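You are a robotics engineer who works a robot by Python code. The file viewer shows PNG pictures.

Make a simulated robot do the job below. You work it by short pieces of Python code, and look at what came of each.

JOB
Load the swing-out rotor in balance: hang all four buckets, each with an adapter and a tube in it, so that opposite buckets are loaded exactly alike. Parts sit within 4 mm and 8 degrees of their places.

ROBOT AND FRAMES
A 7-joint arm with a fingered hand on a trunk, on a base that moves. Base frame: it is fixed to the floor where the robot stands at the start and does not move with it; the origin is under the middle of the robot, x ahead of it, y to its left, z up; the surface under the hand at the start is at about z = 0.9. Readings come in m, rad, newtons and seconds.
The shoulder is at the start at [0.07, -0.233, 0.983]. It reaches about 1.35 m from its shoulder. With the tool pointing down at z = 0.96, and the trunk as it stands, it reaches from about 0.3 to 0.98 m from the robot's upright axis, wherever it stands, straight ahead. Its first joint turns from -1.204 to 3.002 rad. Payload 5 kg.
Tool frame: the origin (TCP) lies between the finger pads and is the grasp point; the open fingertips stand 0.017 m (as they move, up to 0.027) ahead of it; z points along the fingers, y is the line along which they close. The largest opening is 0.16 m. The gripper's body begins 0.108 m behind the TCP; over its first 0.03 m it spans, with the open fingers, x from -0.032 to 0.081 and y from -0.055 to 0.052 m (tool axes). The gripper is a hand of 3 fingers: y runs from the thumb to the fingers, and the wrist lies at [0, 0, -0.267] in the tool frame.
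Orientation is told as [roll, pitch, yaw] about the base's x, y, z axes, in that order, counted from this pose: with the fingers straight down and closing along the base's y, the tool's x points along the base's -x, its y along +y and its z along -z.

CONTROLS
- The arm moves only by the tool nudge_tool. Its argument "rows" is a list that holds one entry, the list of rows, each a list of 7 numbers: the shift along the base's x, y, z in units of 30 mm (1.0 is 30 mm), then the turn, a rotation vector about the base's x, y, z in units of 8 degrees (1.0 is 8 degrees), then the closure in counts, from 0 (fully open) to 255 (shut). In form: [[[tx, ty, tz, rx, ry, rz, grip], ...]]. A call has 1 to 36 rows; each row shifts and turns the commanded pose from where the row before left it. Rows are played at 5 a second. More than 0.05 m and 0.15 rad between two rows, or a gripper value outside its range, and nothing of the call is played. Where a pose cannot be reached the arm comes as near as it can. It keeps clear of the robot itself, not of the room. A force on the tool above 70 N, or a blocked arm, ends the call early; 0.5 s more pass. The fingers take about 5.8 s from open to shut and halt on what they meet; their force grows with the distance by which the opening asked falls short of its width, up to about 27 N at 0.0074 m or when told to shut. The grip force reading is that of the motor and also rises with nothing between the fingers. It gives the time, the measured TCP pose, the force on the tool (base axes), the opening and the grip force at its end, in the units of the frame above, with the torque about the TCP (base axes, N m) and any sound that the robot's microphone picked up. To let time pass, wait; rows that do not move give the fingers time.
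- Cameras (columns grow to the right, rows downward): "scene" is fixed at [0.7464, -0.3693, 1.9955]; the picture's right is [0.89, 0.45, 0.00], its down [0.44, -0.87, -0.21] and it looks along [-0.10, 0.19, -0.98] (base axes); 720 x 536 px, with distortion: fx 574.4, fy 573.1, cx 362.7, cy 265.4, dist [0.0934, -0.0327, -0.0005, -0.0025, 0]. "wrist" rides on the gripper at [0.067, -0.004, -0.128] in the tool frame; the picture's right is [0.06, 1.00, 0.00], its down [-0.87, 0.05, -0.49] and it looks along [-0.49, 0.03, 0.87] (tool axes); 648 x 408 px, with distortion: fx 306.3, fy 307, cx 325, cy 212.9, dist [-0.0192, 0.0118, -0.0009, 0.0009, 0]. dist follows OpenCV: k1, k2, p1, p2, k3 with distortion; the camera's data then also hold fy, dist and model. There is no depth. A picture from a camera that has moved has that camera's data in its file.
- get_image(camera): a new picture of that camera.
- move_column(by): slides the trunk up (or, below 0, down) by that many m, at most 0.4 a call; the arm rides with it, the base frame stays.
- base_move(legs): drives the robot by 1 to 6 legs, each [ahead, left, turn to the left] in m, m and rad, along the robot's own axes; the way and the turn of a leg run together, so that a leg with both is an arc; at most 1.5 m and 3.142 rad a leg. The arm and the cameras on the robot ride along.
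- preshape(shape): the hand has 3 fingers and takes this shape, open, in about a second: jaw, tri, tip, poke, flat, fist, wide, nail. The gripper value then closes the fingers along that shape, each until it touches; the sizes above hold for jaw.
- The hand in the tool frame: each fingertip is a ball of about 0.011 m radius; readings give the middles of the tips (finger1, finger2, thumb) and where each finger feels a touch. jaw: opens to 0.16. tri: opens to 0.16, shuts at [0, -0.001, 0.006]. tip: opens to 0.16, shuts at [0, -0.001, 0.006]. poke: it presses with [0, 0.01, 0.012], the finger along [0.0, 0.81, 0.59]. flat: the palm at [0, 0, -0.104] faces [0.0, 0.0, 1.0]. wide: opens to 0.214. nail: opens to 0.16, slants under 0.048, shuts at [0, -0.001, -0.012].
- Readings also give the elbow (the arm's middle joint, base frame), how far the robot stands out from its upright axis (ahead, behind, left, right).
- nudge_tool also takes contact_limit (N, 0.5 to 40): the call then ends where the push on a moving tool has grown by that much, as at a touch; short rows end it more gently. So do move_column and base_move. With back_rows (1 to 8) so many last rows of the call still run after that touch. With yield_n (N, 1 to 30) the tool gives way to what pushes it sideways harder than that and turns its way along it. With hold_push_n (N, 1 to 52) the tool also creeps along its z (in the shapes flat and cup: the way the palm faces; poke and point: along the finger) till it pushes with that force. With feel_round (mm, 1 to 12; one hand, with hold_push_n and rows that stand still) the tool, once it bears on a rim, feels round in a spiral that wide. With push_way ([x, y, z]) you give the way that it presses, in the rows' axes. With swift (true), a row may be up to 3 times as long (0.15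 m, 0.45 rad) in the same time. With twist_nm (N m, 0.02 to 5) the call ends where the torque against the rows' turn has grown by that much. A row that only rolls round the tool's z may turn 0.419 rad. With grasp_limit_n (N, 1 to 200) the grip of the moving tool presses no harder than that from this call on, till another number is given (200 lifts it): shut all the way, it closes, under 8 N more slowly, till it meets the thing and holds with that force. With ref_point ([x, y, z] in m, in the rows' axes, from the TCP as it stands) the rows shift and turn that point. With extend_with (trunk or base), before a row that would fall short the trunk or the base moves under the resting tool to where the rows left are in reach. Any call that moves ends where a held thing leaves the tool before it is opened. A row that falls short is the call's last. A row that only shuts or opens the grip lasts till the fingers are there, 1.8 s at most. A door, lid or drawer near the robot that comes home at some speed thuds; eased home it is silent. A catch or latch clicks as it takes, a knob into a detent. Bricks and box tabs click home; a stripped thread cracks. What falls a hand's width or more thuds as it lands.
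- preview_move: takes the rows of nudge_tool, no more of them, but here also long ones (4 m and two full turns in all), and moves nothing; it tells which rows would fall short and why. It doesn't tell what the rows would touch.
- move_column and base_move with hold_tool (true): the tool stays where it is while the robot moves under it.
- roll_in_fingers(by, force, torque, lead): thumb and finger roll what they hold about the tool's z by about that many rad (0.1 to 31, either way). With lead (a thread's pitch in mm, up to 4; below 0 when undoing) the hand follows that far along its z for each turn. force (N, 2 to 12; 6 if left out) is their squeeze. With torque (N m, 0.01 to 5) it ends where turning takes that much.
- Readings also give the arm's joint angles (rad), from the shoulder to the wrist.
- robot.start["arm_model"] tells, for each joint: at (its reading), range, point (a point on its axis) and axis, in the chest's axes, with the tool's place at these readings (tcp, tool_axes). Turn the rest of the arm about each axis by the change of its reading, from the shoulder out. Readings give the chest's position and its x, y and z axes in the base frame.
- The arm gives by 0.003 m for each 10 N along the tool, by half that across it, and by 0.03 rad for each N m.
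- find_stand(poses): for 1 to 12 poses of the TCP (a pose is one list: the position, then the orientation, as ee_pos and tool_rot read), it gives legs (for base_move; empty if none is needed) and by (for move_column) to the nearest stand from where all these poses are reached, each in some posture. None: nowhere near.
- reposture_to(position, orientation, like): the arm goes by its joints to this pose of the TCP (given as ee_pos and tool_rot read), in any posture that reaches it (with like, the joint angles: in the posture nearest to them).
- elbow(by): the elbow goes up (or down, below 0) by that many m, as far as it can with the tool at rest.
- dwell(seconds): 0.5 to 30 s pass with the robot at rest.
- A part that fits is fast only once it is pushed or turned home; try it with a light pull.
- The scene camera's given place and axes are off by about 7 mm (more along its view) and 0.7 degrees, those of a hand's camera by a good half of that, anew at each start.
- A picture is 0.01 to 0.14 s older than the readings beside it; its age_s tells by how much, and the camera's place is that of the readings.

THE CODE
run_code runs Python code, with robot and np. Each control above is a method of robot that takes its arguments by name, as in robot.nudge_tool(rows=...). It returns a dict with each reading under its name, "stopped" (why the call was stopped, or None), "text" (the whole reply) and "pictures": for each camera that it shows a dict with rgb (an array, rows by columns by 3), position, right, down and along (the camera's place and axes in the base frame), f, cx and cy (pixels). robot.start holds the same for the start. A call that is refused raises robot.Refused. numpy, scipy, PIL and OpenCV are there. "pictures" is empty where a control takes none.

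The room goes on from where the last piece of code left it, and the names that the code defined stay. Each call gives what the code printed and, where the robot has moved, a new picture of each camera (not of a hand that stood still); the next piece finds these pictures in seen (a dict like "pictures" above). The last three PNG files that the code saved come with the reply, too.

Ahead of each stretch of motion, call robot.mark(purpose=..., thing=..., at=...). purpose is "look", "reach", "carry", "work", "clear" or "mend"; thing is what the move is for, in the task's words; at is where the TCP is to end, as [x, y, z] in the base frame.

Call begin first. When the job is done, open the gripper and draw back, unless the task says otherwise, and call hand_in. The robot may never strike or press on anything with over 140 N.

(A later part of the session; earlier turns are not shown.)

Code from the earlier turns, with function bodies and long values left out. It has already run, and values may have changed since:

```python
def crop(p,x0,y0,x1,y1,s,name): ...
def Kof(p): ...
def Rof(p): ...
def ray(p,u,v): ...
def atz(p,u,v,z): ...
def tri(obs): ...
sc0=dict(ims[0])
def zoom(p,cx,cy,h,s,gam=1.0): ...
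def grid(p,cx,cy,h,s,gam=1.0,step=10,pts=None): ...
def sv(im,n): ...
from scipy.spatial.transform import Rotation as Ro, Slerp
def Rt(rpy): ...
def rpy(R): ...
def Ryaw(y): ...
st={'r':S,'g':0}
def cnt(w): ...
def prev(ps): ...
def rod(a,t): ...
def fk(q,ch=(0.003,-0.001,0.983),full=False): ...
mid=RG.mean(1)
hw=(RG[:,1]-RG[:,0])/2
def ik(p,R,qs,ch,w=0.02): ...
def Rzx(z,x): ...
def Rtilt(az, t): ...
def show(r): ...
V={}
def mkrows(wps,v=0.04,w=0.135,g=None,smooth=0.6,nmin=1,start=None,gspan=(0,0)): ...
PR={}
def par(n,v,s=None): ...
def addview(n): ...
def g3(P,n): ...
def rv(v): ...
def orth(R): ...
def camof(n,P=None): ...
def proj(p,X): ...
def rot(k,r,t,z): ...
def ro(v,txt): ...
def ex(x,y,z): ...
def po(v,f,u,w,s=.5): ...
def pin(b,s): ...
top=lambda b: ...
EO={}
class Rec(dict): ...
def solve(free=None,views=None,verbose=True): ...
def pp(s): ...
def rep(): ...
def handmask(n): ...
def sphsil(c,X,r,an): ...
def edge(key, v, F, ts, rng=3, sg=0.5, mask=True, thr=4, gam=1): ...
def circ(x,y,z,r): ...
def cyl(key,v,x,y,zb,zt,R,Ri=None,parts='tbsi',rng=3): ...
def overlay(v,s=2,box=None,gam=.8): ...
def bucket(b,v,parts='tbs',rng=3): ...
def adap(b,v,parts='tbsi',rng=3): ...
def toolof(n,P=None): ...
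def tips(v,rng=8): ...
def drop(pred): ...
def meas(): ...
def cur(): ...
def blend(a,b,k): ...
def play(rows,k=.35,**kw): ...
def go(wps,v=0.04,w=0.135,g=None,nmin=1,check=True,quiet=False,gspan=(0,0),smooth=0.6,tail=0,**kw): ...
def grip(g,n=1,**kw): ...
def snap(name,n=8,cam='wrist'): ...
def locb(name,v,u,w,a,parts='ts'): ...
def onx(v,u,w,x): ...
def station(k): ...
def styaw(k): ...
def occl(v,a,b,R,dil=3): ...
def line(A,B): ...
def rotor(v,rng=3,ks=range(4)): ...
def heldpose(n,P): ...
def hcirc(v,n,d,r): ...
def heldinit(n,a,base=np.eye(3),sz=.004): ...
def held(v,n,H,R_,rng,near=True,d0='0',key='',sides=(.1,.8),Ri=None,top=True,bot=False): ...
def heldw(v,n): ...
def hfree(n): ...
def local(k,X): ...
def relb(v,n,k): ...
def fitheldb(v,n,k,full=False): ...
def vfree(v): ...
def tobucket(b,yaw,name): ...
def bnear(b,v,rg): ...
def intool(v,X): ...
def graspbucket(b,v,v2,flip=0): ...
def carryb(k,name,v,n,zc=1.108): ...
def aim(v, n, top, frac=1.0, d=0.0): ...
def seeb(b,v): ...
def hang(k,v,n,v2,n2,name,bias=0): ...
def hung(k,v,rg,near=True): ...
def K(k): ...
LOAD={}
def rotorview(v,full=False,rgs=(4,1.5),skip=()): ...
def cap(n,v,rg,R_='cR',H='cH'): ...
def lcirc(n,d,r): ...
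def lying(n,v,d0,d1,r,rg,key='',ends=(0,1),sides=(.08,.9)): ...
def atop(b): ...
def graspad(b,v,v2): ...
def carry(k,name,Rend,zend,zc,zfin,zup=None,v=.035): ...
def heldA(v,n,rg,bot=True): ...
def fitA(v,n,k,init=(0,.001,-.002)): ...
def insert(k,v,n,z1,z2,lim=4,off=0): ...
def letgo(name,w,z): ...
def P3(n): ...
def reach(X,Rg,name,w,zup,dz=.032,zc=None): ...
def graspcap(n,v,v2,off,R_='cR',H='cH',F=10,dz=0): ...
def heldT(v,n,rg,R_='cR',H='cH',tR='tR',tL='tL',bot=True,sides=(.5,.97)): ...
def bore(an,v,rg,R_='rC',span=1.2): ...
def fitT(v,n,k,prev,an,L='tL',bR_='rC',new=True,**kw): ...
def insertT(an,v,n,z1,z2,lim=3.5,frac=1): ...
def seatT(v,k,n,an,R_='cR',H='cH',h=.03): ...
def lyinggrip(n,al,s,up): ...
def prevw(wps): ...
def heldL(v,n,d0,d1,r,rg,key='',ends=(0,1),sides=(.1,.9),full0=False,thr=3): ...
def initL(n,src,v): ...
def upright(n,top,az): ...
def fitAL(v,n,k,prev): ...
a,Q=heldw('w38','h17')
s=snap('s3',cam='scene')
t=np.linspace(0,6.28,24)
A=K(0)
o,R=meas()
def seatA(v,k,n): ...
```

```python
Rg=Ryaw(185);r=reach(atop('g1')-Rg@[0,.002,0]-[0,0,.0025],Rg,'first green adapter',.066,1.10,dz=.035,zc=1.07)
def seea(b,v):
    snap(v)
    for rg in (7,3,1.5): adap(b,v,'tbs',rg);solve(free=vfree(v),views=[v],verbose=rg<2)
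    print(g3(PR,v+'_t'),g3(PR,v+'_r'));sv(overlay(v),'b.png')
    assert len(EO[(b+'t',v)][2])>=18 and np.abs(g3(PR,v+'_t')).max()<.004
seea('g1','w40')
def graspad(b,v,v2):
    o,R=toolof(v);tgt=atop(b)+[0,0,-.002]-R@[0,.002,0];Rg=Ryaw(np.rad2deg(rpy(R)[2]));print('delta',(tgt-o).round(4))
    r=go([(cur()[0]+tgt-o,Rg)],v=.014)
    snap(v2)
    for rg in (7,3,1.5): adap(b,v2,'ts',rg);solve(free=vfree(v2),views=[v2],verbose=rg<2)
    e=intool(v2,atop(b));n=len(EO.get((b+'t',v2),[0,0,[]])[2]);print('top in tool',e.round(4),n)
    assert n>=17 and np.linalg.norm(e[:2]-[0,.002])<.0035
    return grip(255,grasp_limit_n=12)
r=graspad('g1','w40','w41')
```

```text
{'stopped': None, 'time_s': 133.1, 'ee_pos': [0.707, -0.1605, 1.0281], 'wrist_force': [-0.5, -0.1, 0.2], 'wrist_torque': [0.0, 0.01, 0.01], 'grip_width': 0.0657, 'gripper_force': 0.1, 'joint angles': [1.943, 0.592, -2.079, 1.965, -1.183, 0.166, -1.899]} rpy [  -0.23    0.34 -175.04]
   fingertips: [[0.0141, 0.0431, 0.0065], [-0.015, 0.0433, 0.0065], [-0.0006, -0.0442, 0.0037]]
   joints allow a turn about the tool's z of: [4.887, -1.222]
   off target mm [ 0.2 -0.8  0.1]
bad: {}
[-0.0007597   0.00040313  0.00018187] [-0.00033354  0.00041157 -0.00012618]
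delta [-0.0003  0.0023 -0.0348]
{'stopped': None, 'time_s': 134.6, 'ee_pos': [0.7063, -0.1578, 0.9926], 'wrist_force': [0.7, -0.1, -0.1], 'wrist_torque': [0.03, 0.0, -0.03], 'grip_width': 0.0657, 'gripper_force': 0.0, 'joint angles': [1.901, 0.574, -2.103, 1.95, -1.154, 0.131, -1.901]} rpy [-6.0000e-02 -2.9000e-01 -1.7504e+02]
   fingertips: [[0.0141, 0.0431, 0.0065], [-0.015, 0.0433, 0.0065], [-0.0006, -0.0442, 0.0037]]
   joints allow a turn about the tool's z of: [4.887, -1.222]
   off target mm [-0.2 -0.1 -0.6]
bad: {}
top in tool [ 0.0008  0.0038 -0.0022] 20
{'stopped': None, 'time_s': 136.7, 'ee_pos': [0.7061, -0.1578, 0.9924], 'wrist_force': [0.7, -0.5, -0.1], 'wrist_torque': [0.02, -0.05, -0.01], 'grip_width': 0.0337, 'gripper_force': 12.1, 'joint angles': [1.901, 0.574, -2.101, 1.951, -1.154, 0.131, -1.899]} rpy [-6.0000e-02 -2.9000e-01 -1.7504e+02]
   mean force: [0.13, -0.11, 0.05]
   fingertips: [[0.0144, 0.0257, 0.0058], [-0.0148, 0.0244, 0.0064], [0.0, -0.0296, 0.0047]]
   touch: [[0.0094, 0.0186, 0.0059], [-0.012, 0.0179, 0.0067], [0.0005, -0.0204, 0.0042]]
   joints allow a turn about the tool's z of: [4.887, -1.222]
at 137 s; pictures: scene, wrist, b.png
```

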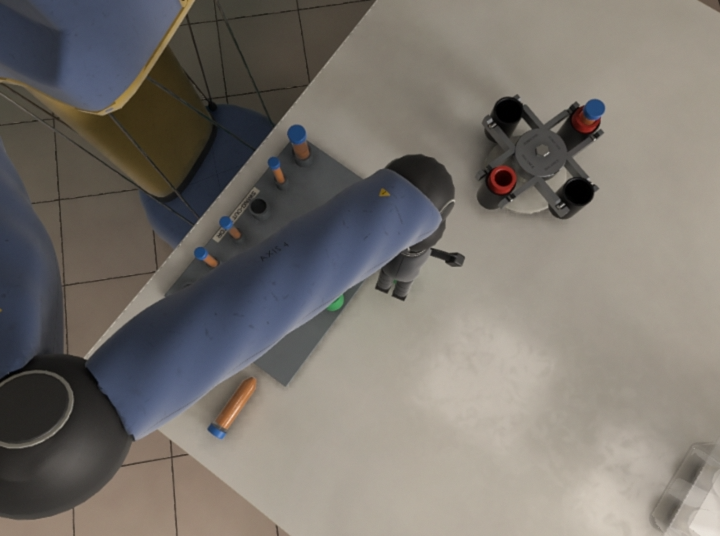

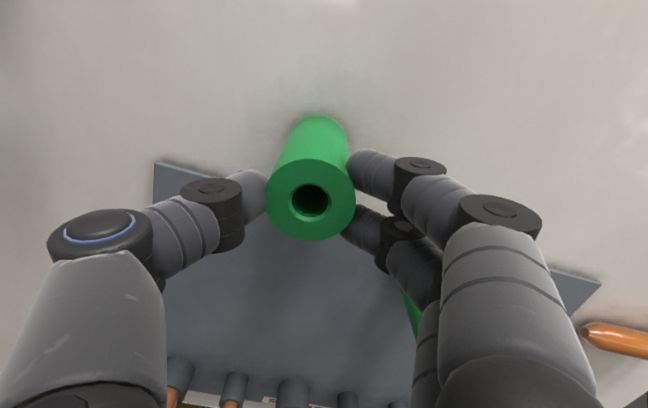

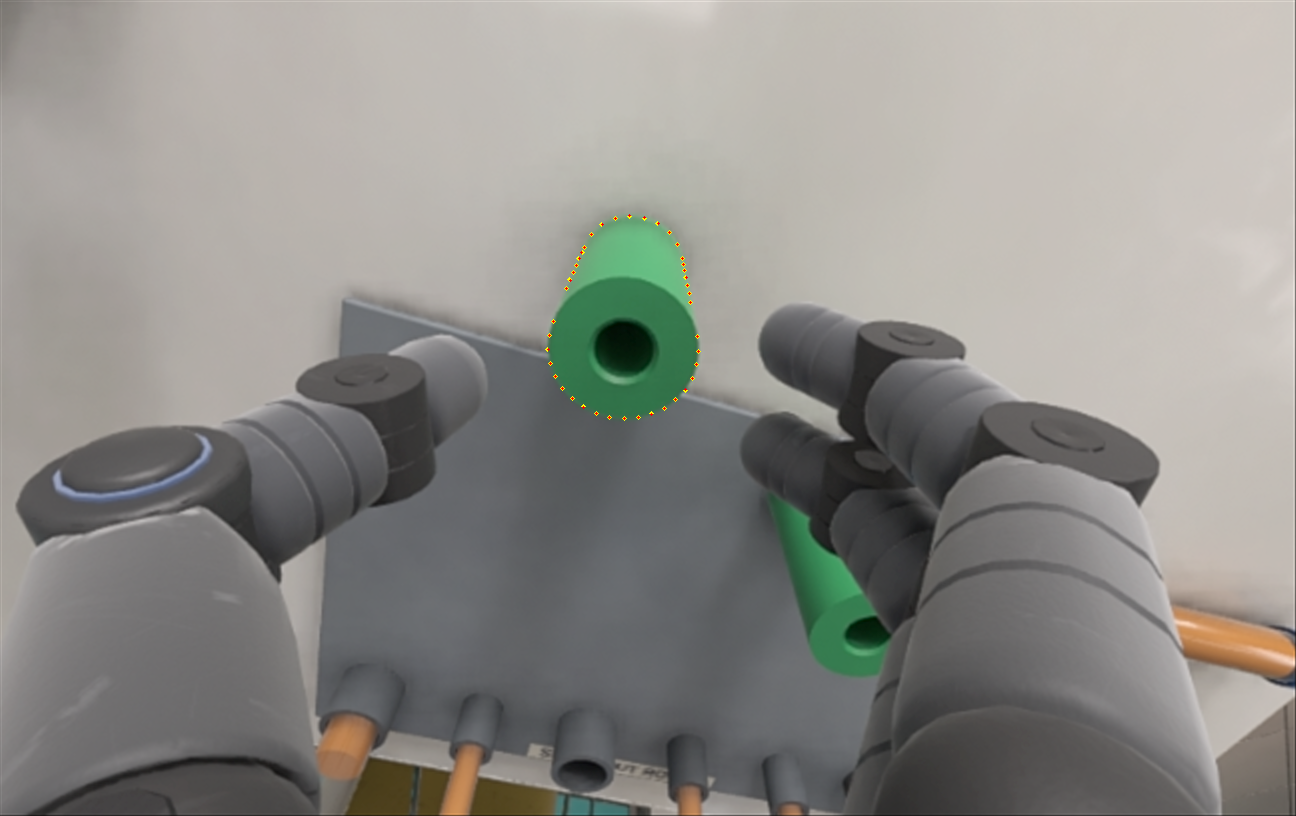

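```python
r=carry(3,'first green adapter',Ryaw(180),1.128,1.15,1.046)
fitA('w42','h18',3,(0,0,-.002))
```

```text
{'stopped': None, 'time_s': 140.2, 'ee_pos': [0.7478, 0.1721, 1.1278], 'wrist_force': [0.2, -0.3, -0.8], 'wrist_torque': [-0.01, -0.01, 0.01], 'grip_width': 0.0339, 'gripper_force': 11.5, 'joint angles': [1.997, 0.031, -1.946, 1.562, -1.215, 0.424, -1.616]} rpy [ 1.1000e-01  6.0000e-02 -1.7991e+02]
   fingertips: [[0.0144, 0.0257, 0.0058], [-0.0148, 0.0244, 0.0064], [0.0, -0.0296, 0.0047]]
   touch: [[0.0106, 0.0188, 0.006], [-0.0123, 0.0177, 0.0069], [0.0004, -0.0209, 0.0031]]
   joints allow a turn about the tool's z of: [4.712, -1.745]
   off target mm [-0.1 -1.  -0.2]
bad: {}
bad: {('k0t', 'w42'): 1.3}
viewcorr [ 0.2 -0.2 -0.4] [ 0.1 -1.3 -1.8]
h18x=1.2(0.3) h18y=-0.1(0.2) h18z=-3.9(0.6) h18u=-10.9(2.7) h18v=10.7(2.6)
top [ 1.200e+00 -1.000e-01  1.061e+02] foot [ 2.2 -1.2 11.1]
at 140 s; pictures: scene, wrist, a.png
```

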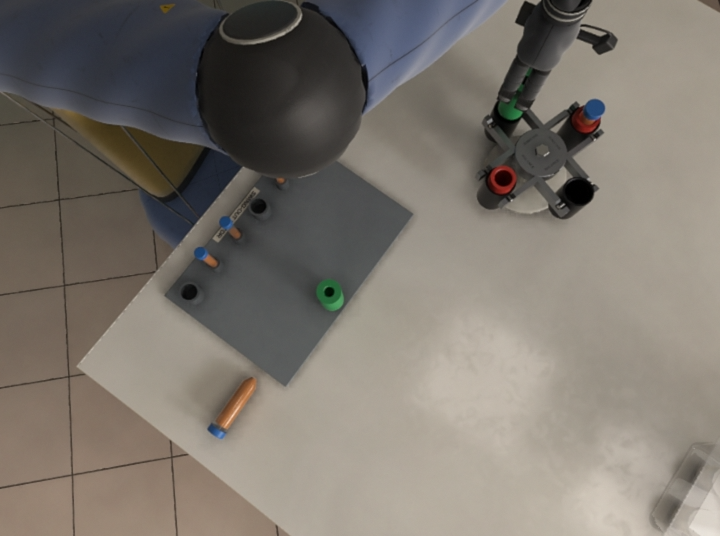

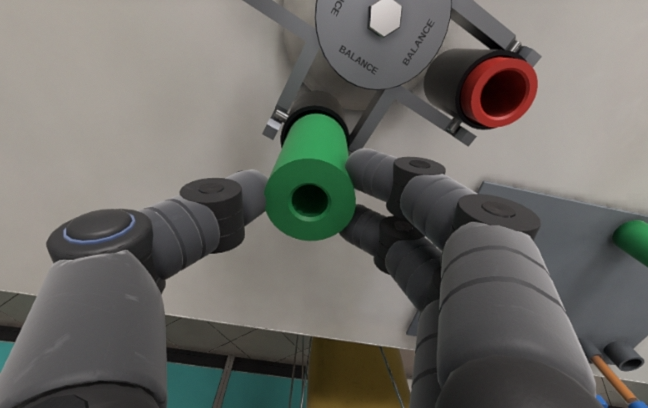

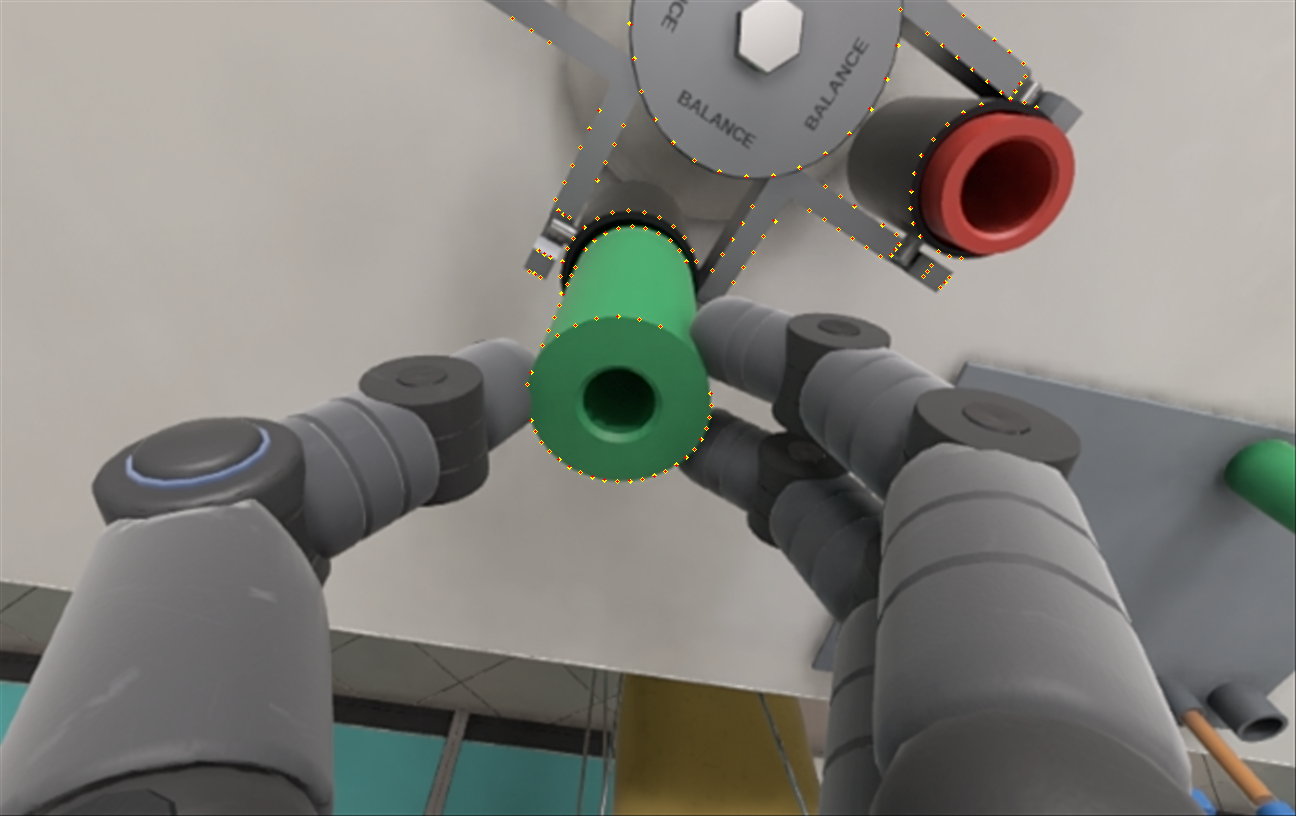

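```python
r=insert(3,'w42','h18',.100,.0235)
o,R=meas();h=(o+R@P3('h18')-K(3))[2];print(h);assert h<.029
r=letgo('first green adapter',.05,1.08);seatA('w43',3,'a3')
```

```text
{'stopped': None, 'time_s': 144.3, 'ee_pos': [0.7467, 0.173, 1.0456], 'wrist_force': [0.2, 0.2, -1.1], 'wrist_torque': [0.04, 0.01, -0.03], 'grip_width': 0.0339, 'gripper_force': 11.9, 'joint angles': [1.904, 0.024, -1.993, 1.559, -1.152, 0.347, -1.606]} rpy [  -0.52   -0.8  -179.85]
   mean force: [-0.16, 0.06, -1.2]
   fingertips: [[0.0144, 0.0257, 0.0058], [-0.0148, 0.0244, 0.0064], [0.0, -0.0296, 0.0047]]
   touch: [[0.0096, 0.0194, 0.0055], [-0.0114, 0.018, 0.0067], [0.001, -0.0204, 0.0048]]
   joints allow a turn about the tool's z of: [4.712, -1.745]
   off target mm [0.1 0.1 0.2]
0.023551655049071085
{'stopped': None, 'time_s': 145.6, 'ee_pos': [0.7469, 0.1732, 1.0452], 'wrist_force': [-0.1, 0.7, -0.7], 'wrist_torque': [0.01, 0.02, -0.01], 'grip_width': 0.0484, 'gripper_force': 0.1, 'joint angles': [1.904, 0.024, -1.993, 1.559, -1.152, 0.347, -1.607]} rpy [  -0.52   -0.8  -179.85]
   mean force: [-0.02, -0.07, -0.51]
   fingertips: [[0.0152, 0.0347, 0.0072], [-0.0154, 0.035, 0.0071], [0.0001, -0.0366, 0.0052]]
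   joints allow a turn about the tool's z of: [4.712, -1.745]
bad: {('k0n', 'w43'): 1.3, ('R0rs-nw', 'w43'): 1.3, ('R0-rs-nw', 'w43'): 1.2}
viewcorr [-0. -0. -1.] [ 0.8 -1.7 -1.7]
bad: {}
top rel [-0.7  0.2 16.7]
at 146 s; pictures: scene, wrist, a.png
```

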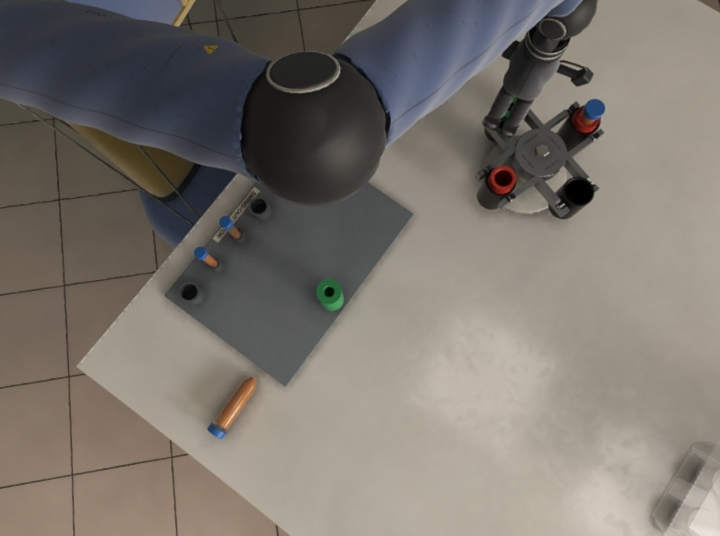

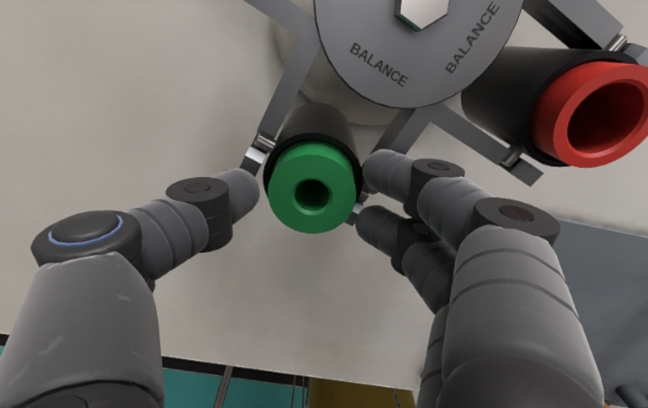

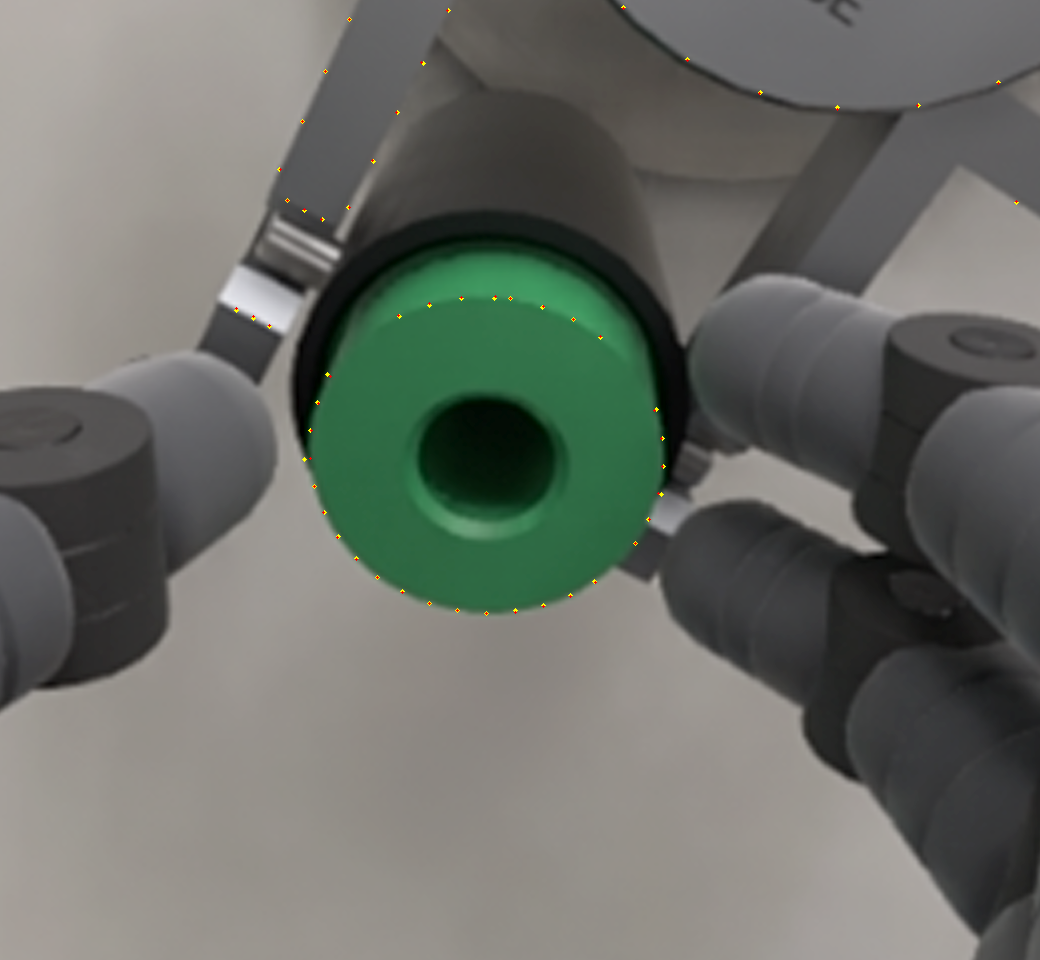

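```python
Rg=Ryaw(170);r=reach(atop('g2')-Rg@[0,.002,0]-[0,0,.002],Rg,'second green adapter',.066,1.09,dz=.034)
seea('g2','w44');r=graspad('g2','w44','w45')
assert .031<r['grip_width']<.039
r=carry(1,'second green adapter',Ryaw(140),1.128,1.15,1.046)
fitA('w46','h19',1,(0,0.001,-.002))
```

```text
{'stopped': None, 'time_s': 149.1, 'ee_pos': [0.6169, -0.2613, 1.0363], 'wrist_force': [0.1, 0.1, 0.0], 'wrist_torque': [-0.03, 0.0, 0.0], 'grip_width': 0.0646, 'gripper_force': 0.1, 'joint angles': [2.044, 0.812, -2.166, 2.196, -1.196, 0.119, -1.651]} rpy [-6.000e-02 -1.100e-01  1.696e+02]
   fingertips: [[0.0146, 0.0434, 0.0075], [-0.0151, 0.0429, 0.0069], [-0.0001, -0.0451, 0.005]]
   joints allow a turn about the tool's z of: [4.712, -1.396]
   off target mm [1.4 0.8 0.3]
bad: {}
[-0.00072781  0.0005076  -0.00035719] [ 0.00076741  0.00107843 -0.00010742]
delta [-0.0003  0.0001 -0.0347]
{'stopped': None, 'time_s': 150.3, 'ee_pos': [0.6159, -0.2605, 1.001], 'wrist_force': [0.1, 0.3, -0.8], 'wrist_torque': [0.03, -0.01, 0.02], 'grip_width': 0.0646, 'gripper_force': 0.0, 'joint angles': [1.995, 0.799, -2.192, 2.183, -1.159, 0.063, -1.655]} rpy [ 6.000e-02 -1.100e-01  1.696e+02]
   fingertips: [[0.0146, 0.0434, 0.0075], [-0.0151, 0.0429, 0.0069], [-0.0001, -0.0451, 0.005]]
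   joints allow a turn about the tool's z of: [4.712, -1.396]
   off target mm [ 0.2  1.2 -0.4]
bad: {}
top in tool [ 0.0006  0.0029 -0.0028] 20
{'stopped': None, 'time_s': 152.0, 'ee_pos': [0.616, -0.2605, 1.0008], 'wrist_force': [0.3, 0.4, 0.2], 'wrist_torque': [0.03, 0.01, 0.02], 'grip_width': 0.0341, 'gripper_force': 11.7, 'joint angles': [1.995, 0.799, -2.192, 2.183, -1.159, 0.063, -1.656]} rpy [6.000e-02 0.000e+00 1.696e+02]
   mean force: [-0.06, 0.17, -0.06]
   fingertips: [[0.0149, 0.0273, 0.0062], [-0.0156, 0.0269, 0.0066], [-0.0002, -0.0289, 0.005]]
   touch: [[0.0121, 0.0198, 0.0054], [-0.0101, 0.0211, 0.0071], [-0.0002, -0.0196, 0.0057]]
   joints allow a turn about the tool's z of: [4.712, -1.396]
{'stopped': None, 'time_s': 156.1, 'ee_pos': [0.9188, 0.0909, 1.1288], 'wrist_force': [-0.2, -0.7, -0.6], 'wrist_torque': [0.02, 0.0, 0.0], 'grip_width': 0.0342, 'gripper_force': 11.8, 'joint angles': [1.958, 0.003, -2.11, 1.145, -1.237, 0.562, -1.312]} rpy [  0.17   0.   139.97]
   fingertips: [[0.0149, 0.0273, 0.0062], [-0.0156, 0.0269, 0.0066], [-0.0002, -0.0289, 0.005]]
   touch: [[0.0123, 0.0201, 0.0055], [-0.0102, 0.0213, 0.0075], [0.0002, -0.0194, 0.0044]]
   joints allow a turn about the tool's z of: [4.363, -1.92]
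   off target mm [-0.4  0.3  0.8]
bad: {('h19s-1', 'w46'): 1.2, ('h19s1', 'w46'): 1.4}
bad: {('h19s-1', 'w46'): 1.2, ('h19s1', 'w46'): 1.4}
viewcorr [-0.7  1.2 -0.2] [ 0.7  0.5 -0.9]
h19x=1.1(0.2) h19y=1.2(0.2) h19z=-4.0(0.6) h19u=-5.1(2.3) h19v=11.8(2.5)
top [ -0.5  -0.9 107.1] foot [-0.2 -2.3 12.1]
at 156 s; pictures: scene, wrist, b.png, a.png
```

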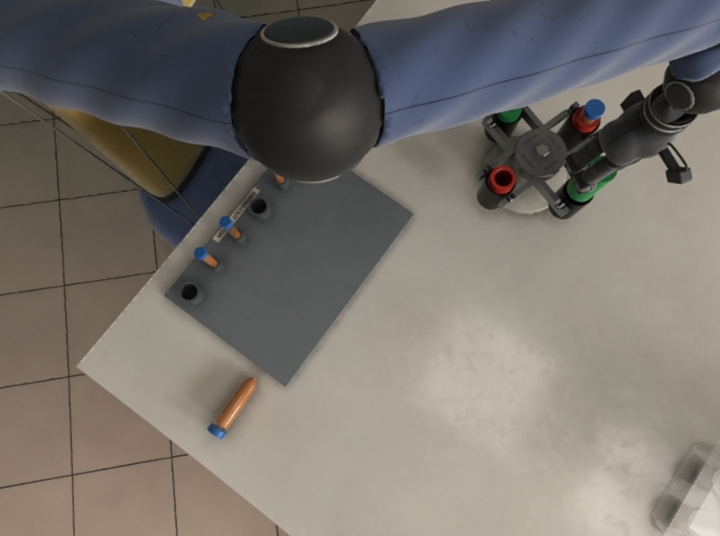

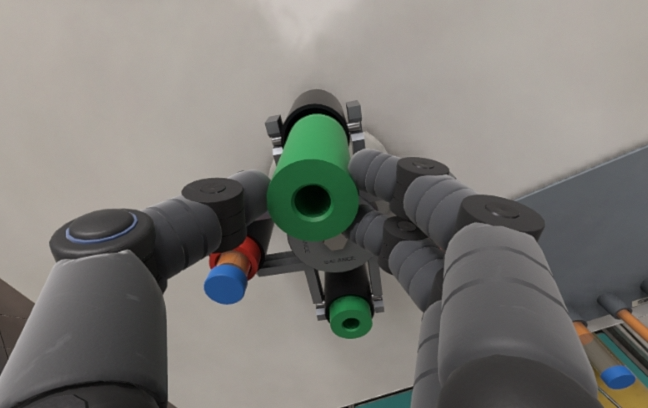

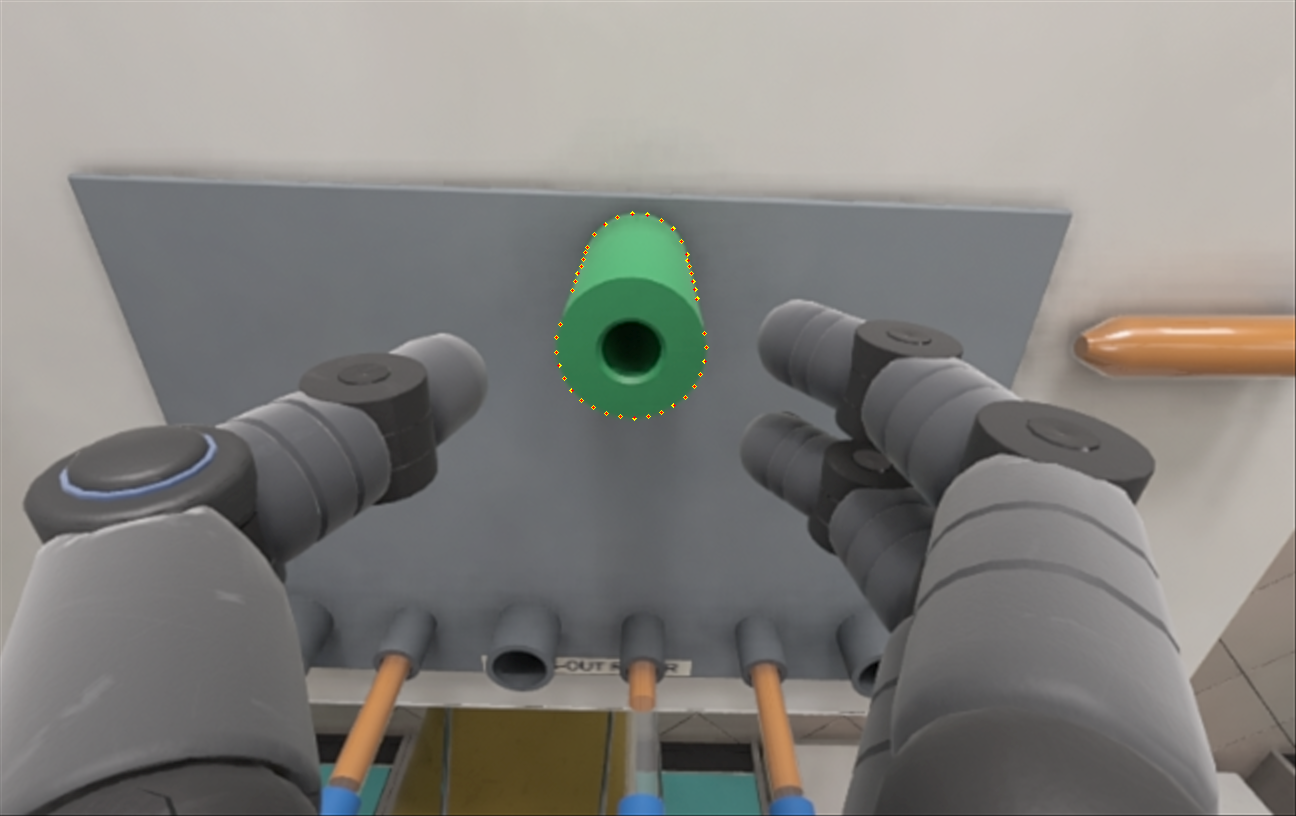

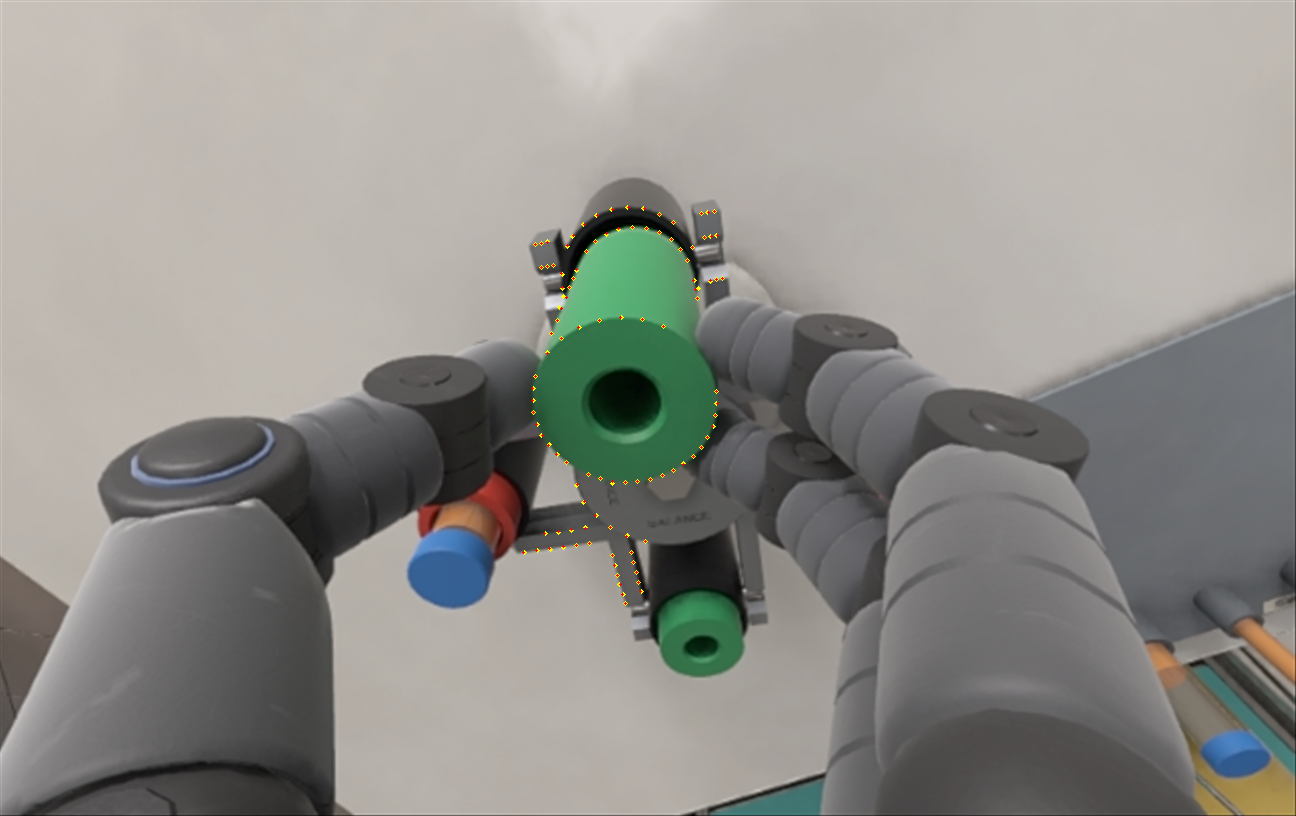

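```python
r=insert(1,'w46','h19',.100,.0235)
o,R=meas();h=(o+R@P3('h19')-K(1))[2];print(h);assert h<.029
r=letgo('second green adapter',.05,1.08);seatA('w47',1,'a1')
s=snap('s4',cam='scene');c=camof('s0')
a=atz(c,214.3,434,.916);b=atz(c,253.7,377.3,.914);print(a,b,np.linalg.norm(a-b))
for s_,x in zip('xyz',a): par('Tc'+s_,x,.02 if s_!='z' else .001)
par('Tca',np.arctan2(*(b-a)[1::-1]),.2);par('Tce',-.025,.005)
for rg in (2,1.5):
    lying('Tc','s0','0','cH','cR',rg,'c',(0,),(.25,.75));lying('Tc','s0','cH','tC','tR',rg,'b',(),(.1,.9));lying('Tc','w44','cH','tC','tR',rg+1,'b',(),(.1,.9));solve(free=['Tcx','Tcy','Tcz','Tca'],views=['s0','w44'])
pp('Tcx Tcy Tcz Tca')
G,RG3=lyinggrip('Tc',11,.021,.0015);print(G,np.rad2deg(rpy(RG3)))
for az in (28,10,0,-10):
    Ri=Rtilt(az,79);print(az,np.rad2deg(Ro.from_matrix(Ri@RG3.T).magnitude()),prevw([(cur()[0]+[0,0,.04],cur()[1]),(G+[0,0,.1],RG3),(G,RG3),(G+[0,0,.09],RG3),(K(0)+[0,0,.13],Ri),(K(0)+[0,0,.04],Ri)]).split('\n')[0])
    print(ik(K(0)+[0,0,.13],Ri,np.array(st['r']['joint angles']),np.array([.006,-.004,1.382]),.01))
```

```text
{'stopped': None, 'time_s': 160.2, 'ee_pos': [0.921, 0.0925, 1.0457], 'wrist_force': [0.0, -0.7, -0.9], 'wrist_torque': [0.0, 0.06, -0.01], 'grip_width': 0.0342, 'gripper_force': 12.1, 'joint angles': [1.861, 0.007, -2.121, 1.141, -1.175, 0.487, -1.29]} rpy [ -0.17  -0.46 140.09]
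   mean force: [-0.33, -0.34, -0.94]
   fingertips: [[0.0149, 0.0273, 0.0062], [-0.0156, 0.0269, 0.0066], [-0.0002, -0.0289, 0.005]]
   touch: [[0.011, 0.0199, 0.0056], [-0.0102, 0.0216, 0.0069], [0.0003, -0.0194, 0.0049]]
   joints allow a turn about the tool's z of: [4.363, -1.92]
   off target mm [1.5 0.8 1. ]
0.0237873171166183
{'stopped': None, 'time_s': 161.4, 'ee_pos': [0.9205, 0.0907, 1.0449], 'wrist_force': [-0.4, -0.2, 0.1], 'wrist_torque': [-0.02, 0.03, -0.01], 'grip_width': 0.0489, 'gripper_force': 0.1, 'joint angles': [1.861, 0.007, -2.121, 1.143, -1.173, 0.485, -1.29]} rpy [ -0.17  -0.46 140.09]
   mean force: [-0.21, -0.35, -0.38]
   fingertips: [[0.0151, 0.0359, 0.0071], [-0.015, 0.0366, 0.0075], [0.0001, -0.0371, 0.0053]]
   joints allow a turn about the tool's z of: [4.363, -1.92]
bad: {('k3n', 'w47'): 2.5, ('R2to', 'w47'): 1.6}
viewcorr [-1.8  0.2 -0.6] [ 3.2 -4.4  1.1]
bad: {}
top rel [-0.2  1.2 15.4]
[ 0.54569502 -0.57544147  0.916     ] [ 0.55750656 -0.45836162  0.914     ] 0.11769113802768137
bad: {('Tcbs-1', 's0'): 1.1, ('Tcbs-1', 'w44'): 1.1, ('Tcbs1', 'w44'): 1.4}
bad: {('Tcbs-1', 's0'): 1.2, ('Tcbs-1', 'w44'): 1.2, ('Tcbs1', 'w44'): 1.4}
Tcx=545.2(0.2) Tcy=-574.6(0.3) Tcz=915.0(0.7) Tca=83.8(0.2)
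[ 0.5473885  -0.55478603  0.92159577] [-6.36110936e-15 -1.10000000e+01  8.37856851e+01]
28 141.36553036190924 would fall short: row 5, 6 (row 5: joint 3, 7 at its end (1 is at the shoulder); short by 0.008 m and 0.052 rad; another posture of the arm reaches the last pose; with extend_with the robot looks for a place from which the rows are in reach)
(array([ 1.97902932,  0.40124307, -2.56563   ,  2.22344882,  0.66487572,
       -1.07797916, -3.00197   ]), np.float64(0.06776064586226986))
10 129.76315496265917 would fall short: row 6 (row 6: joint 3, 5 at its end (1 is at the shoulder); short by 0.069 m and 0.017 rad; another posture of the arm reaches the last pose; with extend_with the robot looks for a place from which the rows are in reach)
(array([ 2.1403466 , -0.26593925, -2.55733369,  2.17944905, -1.46607992,
       -1.16189735, -0.41580558]), np.float64(0.00042130064280591423))
0 123.6503900443794 would fall short: row 5, 6 (row 5: the arm would meet the robot's body; short by 0.056 m and 0.175 rad; another posture of the arm reaches the last pose; with extend_with the robot looks for a place from which the rows are in reach)
(array([ 2.18927636, -0.40143   , -2.56563   ,  2.13424498, -1.46608   ,
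       -0.89555127, -0.29753471]), np.float64(0.03752701130673586))
-10 117.83893841024758 would fall short: row 5, 6 (row 5: the arm would meet the robot's body; short by 0.083 m and 0.244 rad; another posture of the arm reaches the last pose; with extend_with the robot looks for a place from which the rows are in reach)
(array([ 2.19991861, -0.40143   , -2.50529091,  2.07023295, -1.46608   ,
       -0.69518454, -0.33989684]), np.float64(0.16188672177750468))
at 161 s; pictures: scene, wrist, a.png
```

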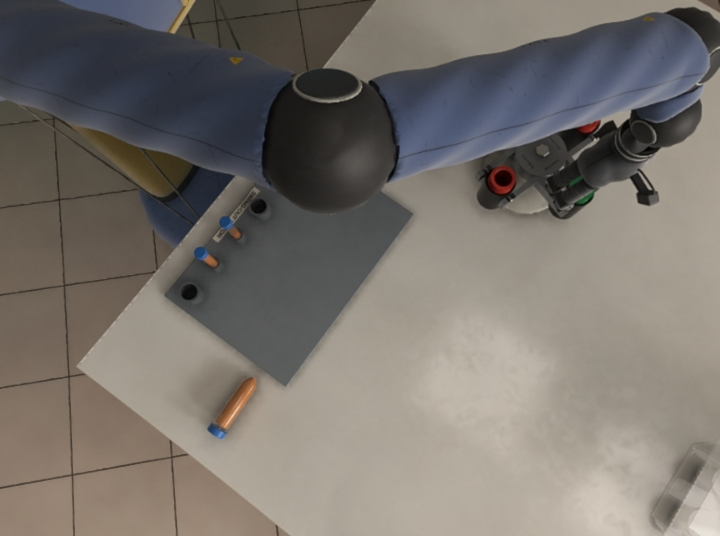

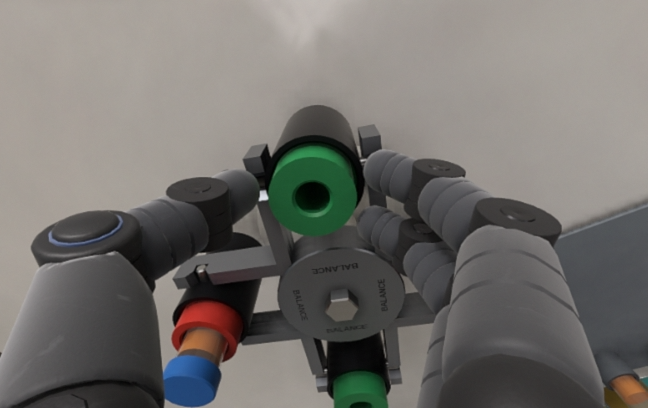

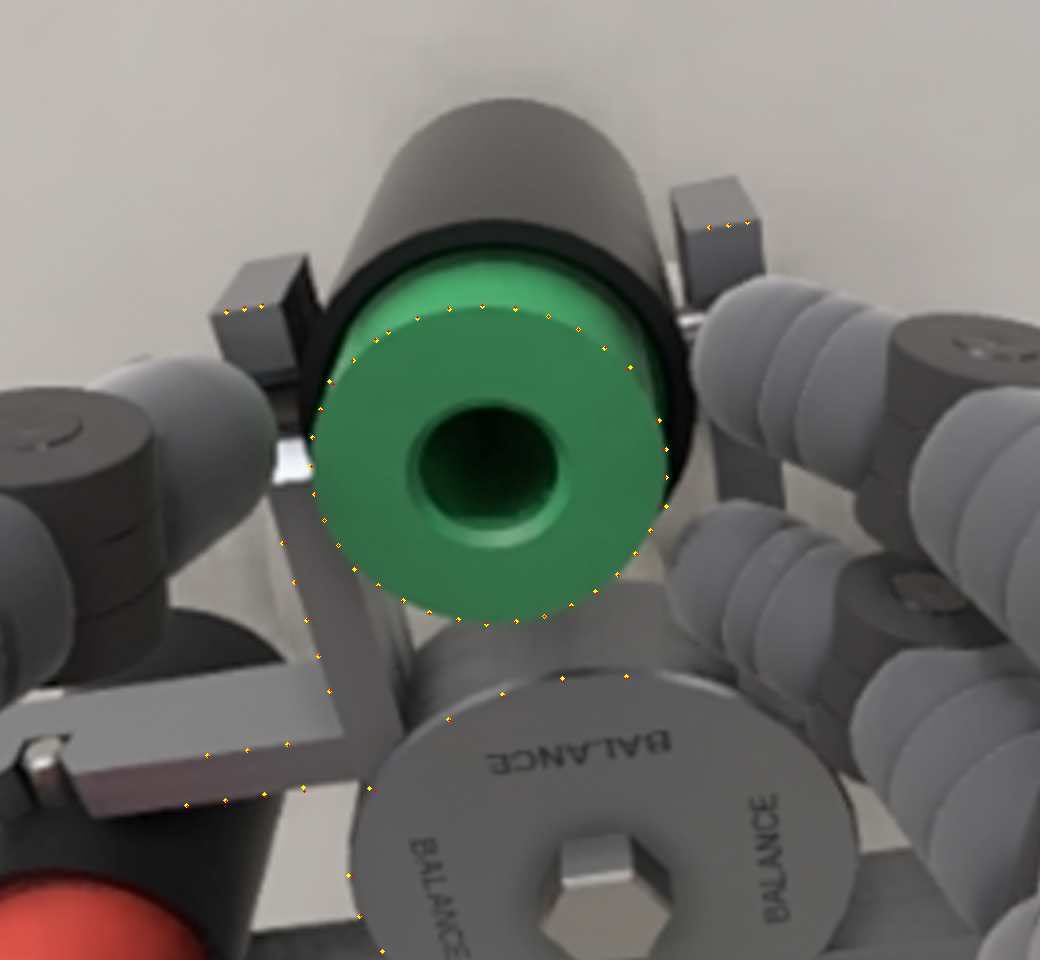

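```python
rng_=np.random.default_rng(0)
def bestik(p,R,ch,seeds):
    best=None
    for s in seeds:
        q,e=ik(p,R,np.array(s),ch,.01);m=np.min(hw-abs(q-mid))-(e*10 if e>.003 else 0)
        if best is None or m>best[0]: best=(m,q)
    return best
for bx,h in [(0,.4),(0,.55),(-.08,.4),(-.08,.55)]:
    ch=np.array([.006+bx,-.004,.982+h]);print('stand',bx,h)
    for az in (0,10,15,20,28,40,60):
        out=[bestik(K(0)+[0,0,z],Rtilt(az,79),ch,[[1.7,.5,-2.1,2.2,-.2,-1.2,-2.5]]) for z in(.13,.04)]
        print('  az',az,[(round(float(m),2),q.round(2).tolist()) for m,q in out])
    for p in [(.419,-.108,1.03),(.419,-.108,1.09),(.389,-.312,1.03),(.389,-.312,1.09),(.918,.09,1.18),(.918,.09,1.07)]:
        m,q=bestik(np.array(p),Ryaw(120),ch,[[2,.6,-2.1,2.2,-1.1,.1,-.5]]);print('  ',p,round(m,2),q.round(2))
    m,q=bestik(G,RG3,ch,[[2,.6,-2.1,2.2,-1.1,.1,-.5]]);print('   Tc',round(m,2),q.round(2))
```

```text
stand 0 0.4
  az 0 [(0.26, [1.16, 0.45, -1.38, 2.17, -0.84, -1.74, -2.48]), (0.27, [1.31, 0.42, -1.72, 2.09, -0.83, -1.74, -2.18])]
  az 10 [(0.31, [1.54, 0.48, -1.78, 2.21, -0.9, -1.52, -2.08]), (0.39, [1.67, 0.3, -2.13, 2.12, -0.93, -1.56, -1.7])]
  az 15 [(0.27, [1.98, 0.25, -2.3, 2.22, -0.76, -1.39, -1.66]), (0.12, [1.9, 0.07, -2.45, 2.14, -0.92, -1.48, -1.32])]
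  az 20 [(0.0, [1.97, 0.32, -2.57, 2.23, 0.7, -1.29, -2.98]), (-2.2, [1.84, 0.3, -2.57, 2.15, 0.72, -1.28, -3.0])]
  az 28 [(-0.68, [1.98, 0.4, -2.57, 2.22, 0.66, -1.08, -3.0]), (-2.97, [1.85, 0.37, -2.57, 2.14, 0.66, -1.07, -3.0])]
  az 40 [(-1.61, [2.0, 0.5, -2.57, 2.19, 0.59, -0.75, -3.0]), (-3.96, [1.88, 0.47, -2.57, 2.11, 0.6, -0.75, -3.0])]
  az 60 [(-2.64, [2.0, 0.59, -2.57, 2.05, 0.56, -0.21, -3.0]), (-4.93, [1.87, 0.55, -2.57, 1.96, 0.59, -0.19, -3.0])]
   (0.419, -0.108, 1.03) -2.16 [ 2.37  0.14 -2.57  2.51 -0.48  0.04 -0.16]
   (0.419, -0.108, 1.09) -2.81 [ 2.53  0.15 -2.57  2.51 -0.43  0.21 -0.16]
   (0.389, -0.312, 1.03) -5.4 [ 2.32  0.94 -2.57  2.51 -1.03  0.1  -0.74]
   (0.389, -0.312, 1.09) -6.12 [ 2.48  0.94 -2.57  2.51 -1.07  0.28 -0.74]
   (0.918, 0.09, 1.18) 0.32 [ 2.05 -0.03 -2.23  1.14 -1.15  0.71 -0.93]
   (0.918, 0.09, 1.07) 0.32 [ 1.9  -0.01 -2.17  1.15 -1.15  0.55 -0.92]
   Tc 0.2 [ 1.35  1.48 -1.58  1.99 -1.26  0.05 -0.97]
stand 0 0.55
  az 0 [(0.27, [1.36, 0.36, -1.89, 2.02, -0.85, -1.74, -1.99]), (0.27, [1.37, 0.25, -2.1, 1.89, -0.88, -1.74, -1.76])]
  az 10 [(0.29, [1.66, 0.2, -2.27, 2.05, -0.95, -1.59, -1.53]), (0.14, [1.59, 0.07, -2.43, 1.92, -0.97, -1.62, -1.34])]
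  az 15 [(0.05, [1.82, 0.01, -2.51, 2.06, -0.97, -1.53, -1.21]), (0.0, [1.64, -0.06, -2.57, 1.91, -1.24, -1.59, -0.91])]
  az 20 [(-3.48, [1.75, 0.28, -2.57, 2.08, 0.72, -1.26, -3.0]), (-5.05, [1.61, 0.26, -2.57, 1.96, 0.72, -1.23, -3.0])]
  az 28 [(-4.28, [1.77, 0.35, -2.57, 2.08, 0.67, -1.06, -3.0]), (-5.89, [1.63, 0.32, -2.57, 1.96, 0.68, -1.02, -3.0])]
  az 40 [(-5.3, [1.79, 0.44, -2.57, 2.04, 0.61, -0.73, -3.0]), (-6.91, [1.65, 0.41, -2.57, 1.92, 0.64, -0.69, -3.0])]
  az 60 [(-6.17, [1.77, 0.52, -2.57, 1.88, 0.62, -0.16, -3.0]), (-7.45, [1.61, 0.48, -2.57, 1.73, 0.71, -0.09, -3.0])]
   (0.419, -0.108, 1.03) 0.07 [ 1.69  0.45 -2.17  2.45 -1.11 -0.34 -0.21]
   (0.419, -0.108, 1.09) 0.0 [ 1.83  0.45 -2.15  2.51 -1.09 -0.22 -0.15]
   (0.389, -0.312, 1.03) -0.48 [ 1.92  0.92 -2.57  2.51 -0.93 -0.39 -0.74]
   (0.389, -0.312, 1.09) -2.97 [ 2.07  0.93 -2.57  2.51 -0.98 -0.19 -0.74]
   (0.918, 0.09, 1.18) 0.32 [ 1.84 -0.   -2.15  1.14 -1.15  0.49 -0.93]
   (0.918, 0.09, 1.07) 0.32 [ 1.68 -0.   -2.1   1.06 -1.15  0.35 -0.98]
   Tc 0.44 [ 1.01  1.39 -1.51  1.85 -1.03 -0.05 -1.07]
stand -0.08 0.4
  az 0 [(0.43, [1.36, 0.44, -1.55, 2.01, -0.9, -1.57, -2.26]), (0.45, [1.5, 0.35, -1.89, 1.94, -0.87, -1.56, -1.97])]
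  az 10 [(0.36, [1.88, 0.34, -2.2, 2.06, -0.52, -1.32, -2.03]), (0.1, [1.9, 0.15, -2.46, 1.99, -0.42, -1.37, -1.84])]
  az 15 [(0.18, [1.96, 0.34, -2.39, 2.08, 0.02, -1.25, -2.43]), (0.0, [1.84, 0.25, -2.57, 2.0, 0.54, -1.28, -2.77])]
  az 20 [(0.17, [1.9, 0.42, -2.39, 2.08, 0.34, -1.14, -2.79]), (0.0, [1.81, 0.31, -2.57, 1.99, 0.71, -1.15, -2.98])]
  az 28 [(0.0, [1.84, 0.53, -2.34, 2.07, 0.44, -0.93, -3.0]), (-0.64, [1.82, 0.37, -2.57, 1.98, 0.69, -0.95, -3.0])]
  az 40 [(0.0, [1.93, 0.52, -2.49, 2.02, 0.55, -0.64, -3.0]), (-1.57, [1.83, 0.45, -2.57, 1.94, 0.65, -0.64, -3.0])]
  az 60 [(-0.17, [1.95, 0.54, -2.57, 1.87, 0.63, -0.14, -3.0]), (-2.11, [1.82, 0.51, -2.57, 1.78, 0.66, -0.11, -3.0])]
   (0.419, -0.108, 1.03) 0.1 [ 2.    0.53 -2.09  2.41 -1.1   0.05 -0.29]
   (0.419, -0.108, 1.09) 0.08 [ 2.12  0.54 -2.05  2.43 -1.11  0.18 -0.28]
   (0.389, -0.312, 1.03) 0.01 [ 2.07  1.04 -2.18  2.5  -1.27  0.02 -0.7 ]
   (0.389, -0.312, 1.09) -0.28 [ 2.49  0.88 -2.57  2.51 -1.02  0.16 -0.7 ]
   (0.918, 0.09, 1.18) 0.12 [ 1.98 -0.2  -2.45  0.77 -1.13  0.95 -1.09]
   (0.918, 0.09, 1.07) 0.24 [ 1.83 -0.16 -2.32  0.76 -1.17  0.75 -1.12]
   Tc 0.23 [ 1.58  1.35 -1.82  1.83 -1.23  0.1  -0.99]
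stand -0.08 0.55
  az 0 [(0.45, [1.53, 0.27, -2.07, 1.87, -0.85, -1.55, -1.81]), (0.29, [1.52, 0.14, -2.27, 1.75, -0.82, -1.54, -1.63])]
  az 10 [(0.0, [1.72, 0.21, -2.57, 1.92, 0.68, -1.38, -2.88]), (-1.15, [1.56, 0.19, -2.57, 1.79, 0.8, -1.33, -3.0])]
  az 15 [(-0.45, [1.71, 0.25, -2.57, 1.92, 0.76, -1.26, -3.0]), (-1.78, [1.57, 0.23, -2.57, 1.8, 0.78, -1.22, -3.0])]
  az 20 [(-1.01, [1.72, 0.29, -2.57, 1.92, 0.74, -1.14, -3.0]), (-2.36, [1.59, 0.27, -2.57, 1.8, 0.75, -1.1, -3.0])]
  az 28 [(-1.8, [1.73, 0.35, -2.57, 1.92, 0.7, -0.94, -3.0]), (-3.16, [1.6, 0.32, -2.57, 1.8, 0.73, -0.9, -3.0])]
  az 40 [(-2.72, [1.75, 0.42, -2.57, 1.87, 0.67, -0.62, -3.0]), (-4.03, [1.61, 0.39, -2.57, 1.75, 0.71, -0.58, -3.0])]
  az 60 [(-3.09, [1.72, 0.48, -2.57, 1.7, 0.7, -0.09, -3.0]), (-3.97, [1.57, 0.43, -2.57, 1.55, 0.78, -0.03, -3.0])]
   (0.419, -0.108, 1.03) 0.21 [ 1.7   0.51 -2.13  2.3  -1.12 -0.23 -0.39]
   (0.419, -0.108, 1.09) 0.16 [ 1.82  0.51 -2.12  2.36 -1.11 -0.13 -0.34]
   (0.389, -0.312, 1.03) 0.13 [ 1.64  1.04 -2.09  2.38 -1.22 -0.29 -0.82]
   (0.389, -0.312, 1.09) 0.07 [ 1.82  1.04 -2.14  2.44 -1.24 -0.18 -0.76]
   (0.918, 0.09, 1.18) 0.25 [ 1.78 -0.16 -2.29  0.74 -1.17  0.69 -1.13]
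   (0.918, 0.09, 1.07) 0.23 [ 1.62 -0.17 -2.25  0.63 -1.16  0.57 -1.19]
   Tc 0.41 [ 1.17  1.27 -1.63  1.69 -1.06  0.01 -1.08]
at 161 s; pictures: none, as the robot has not moved
```

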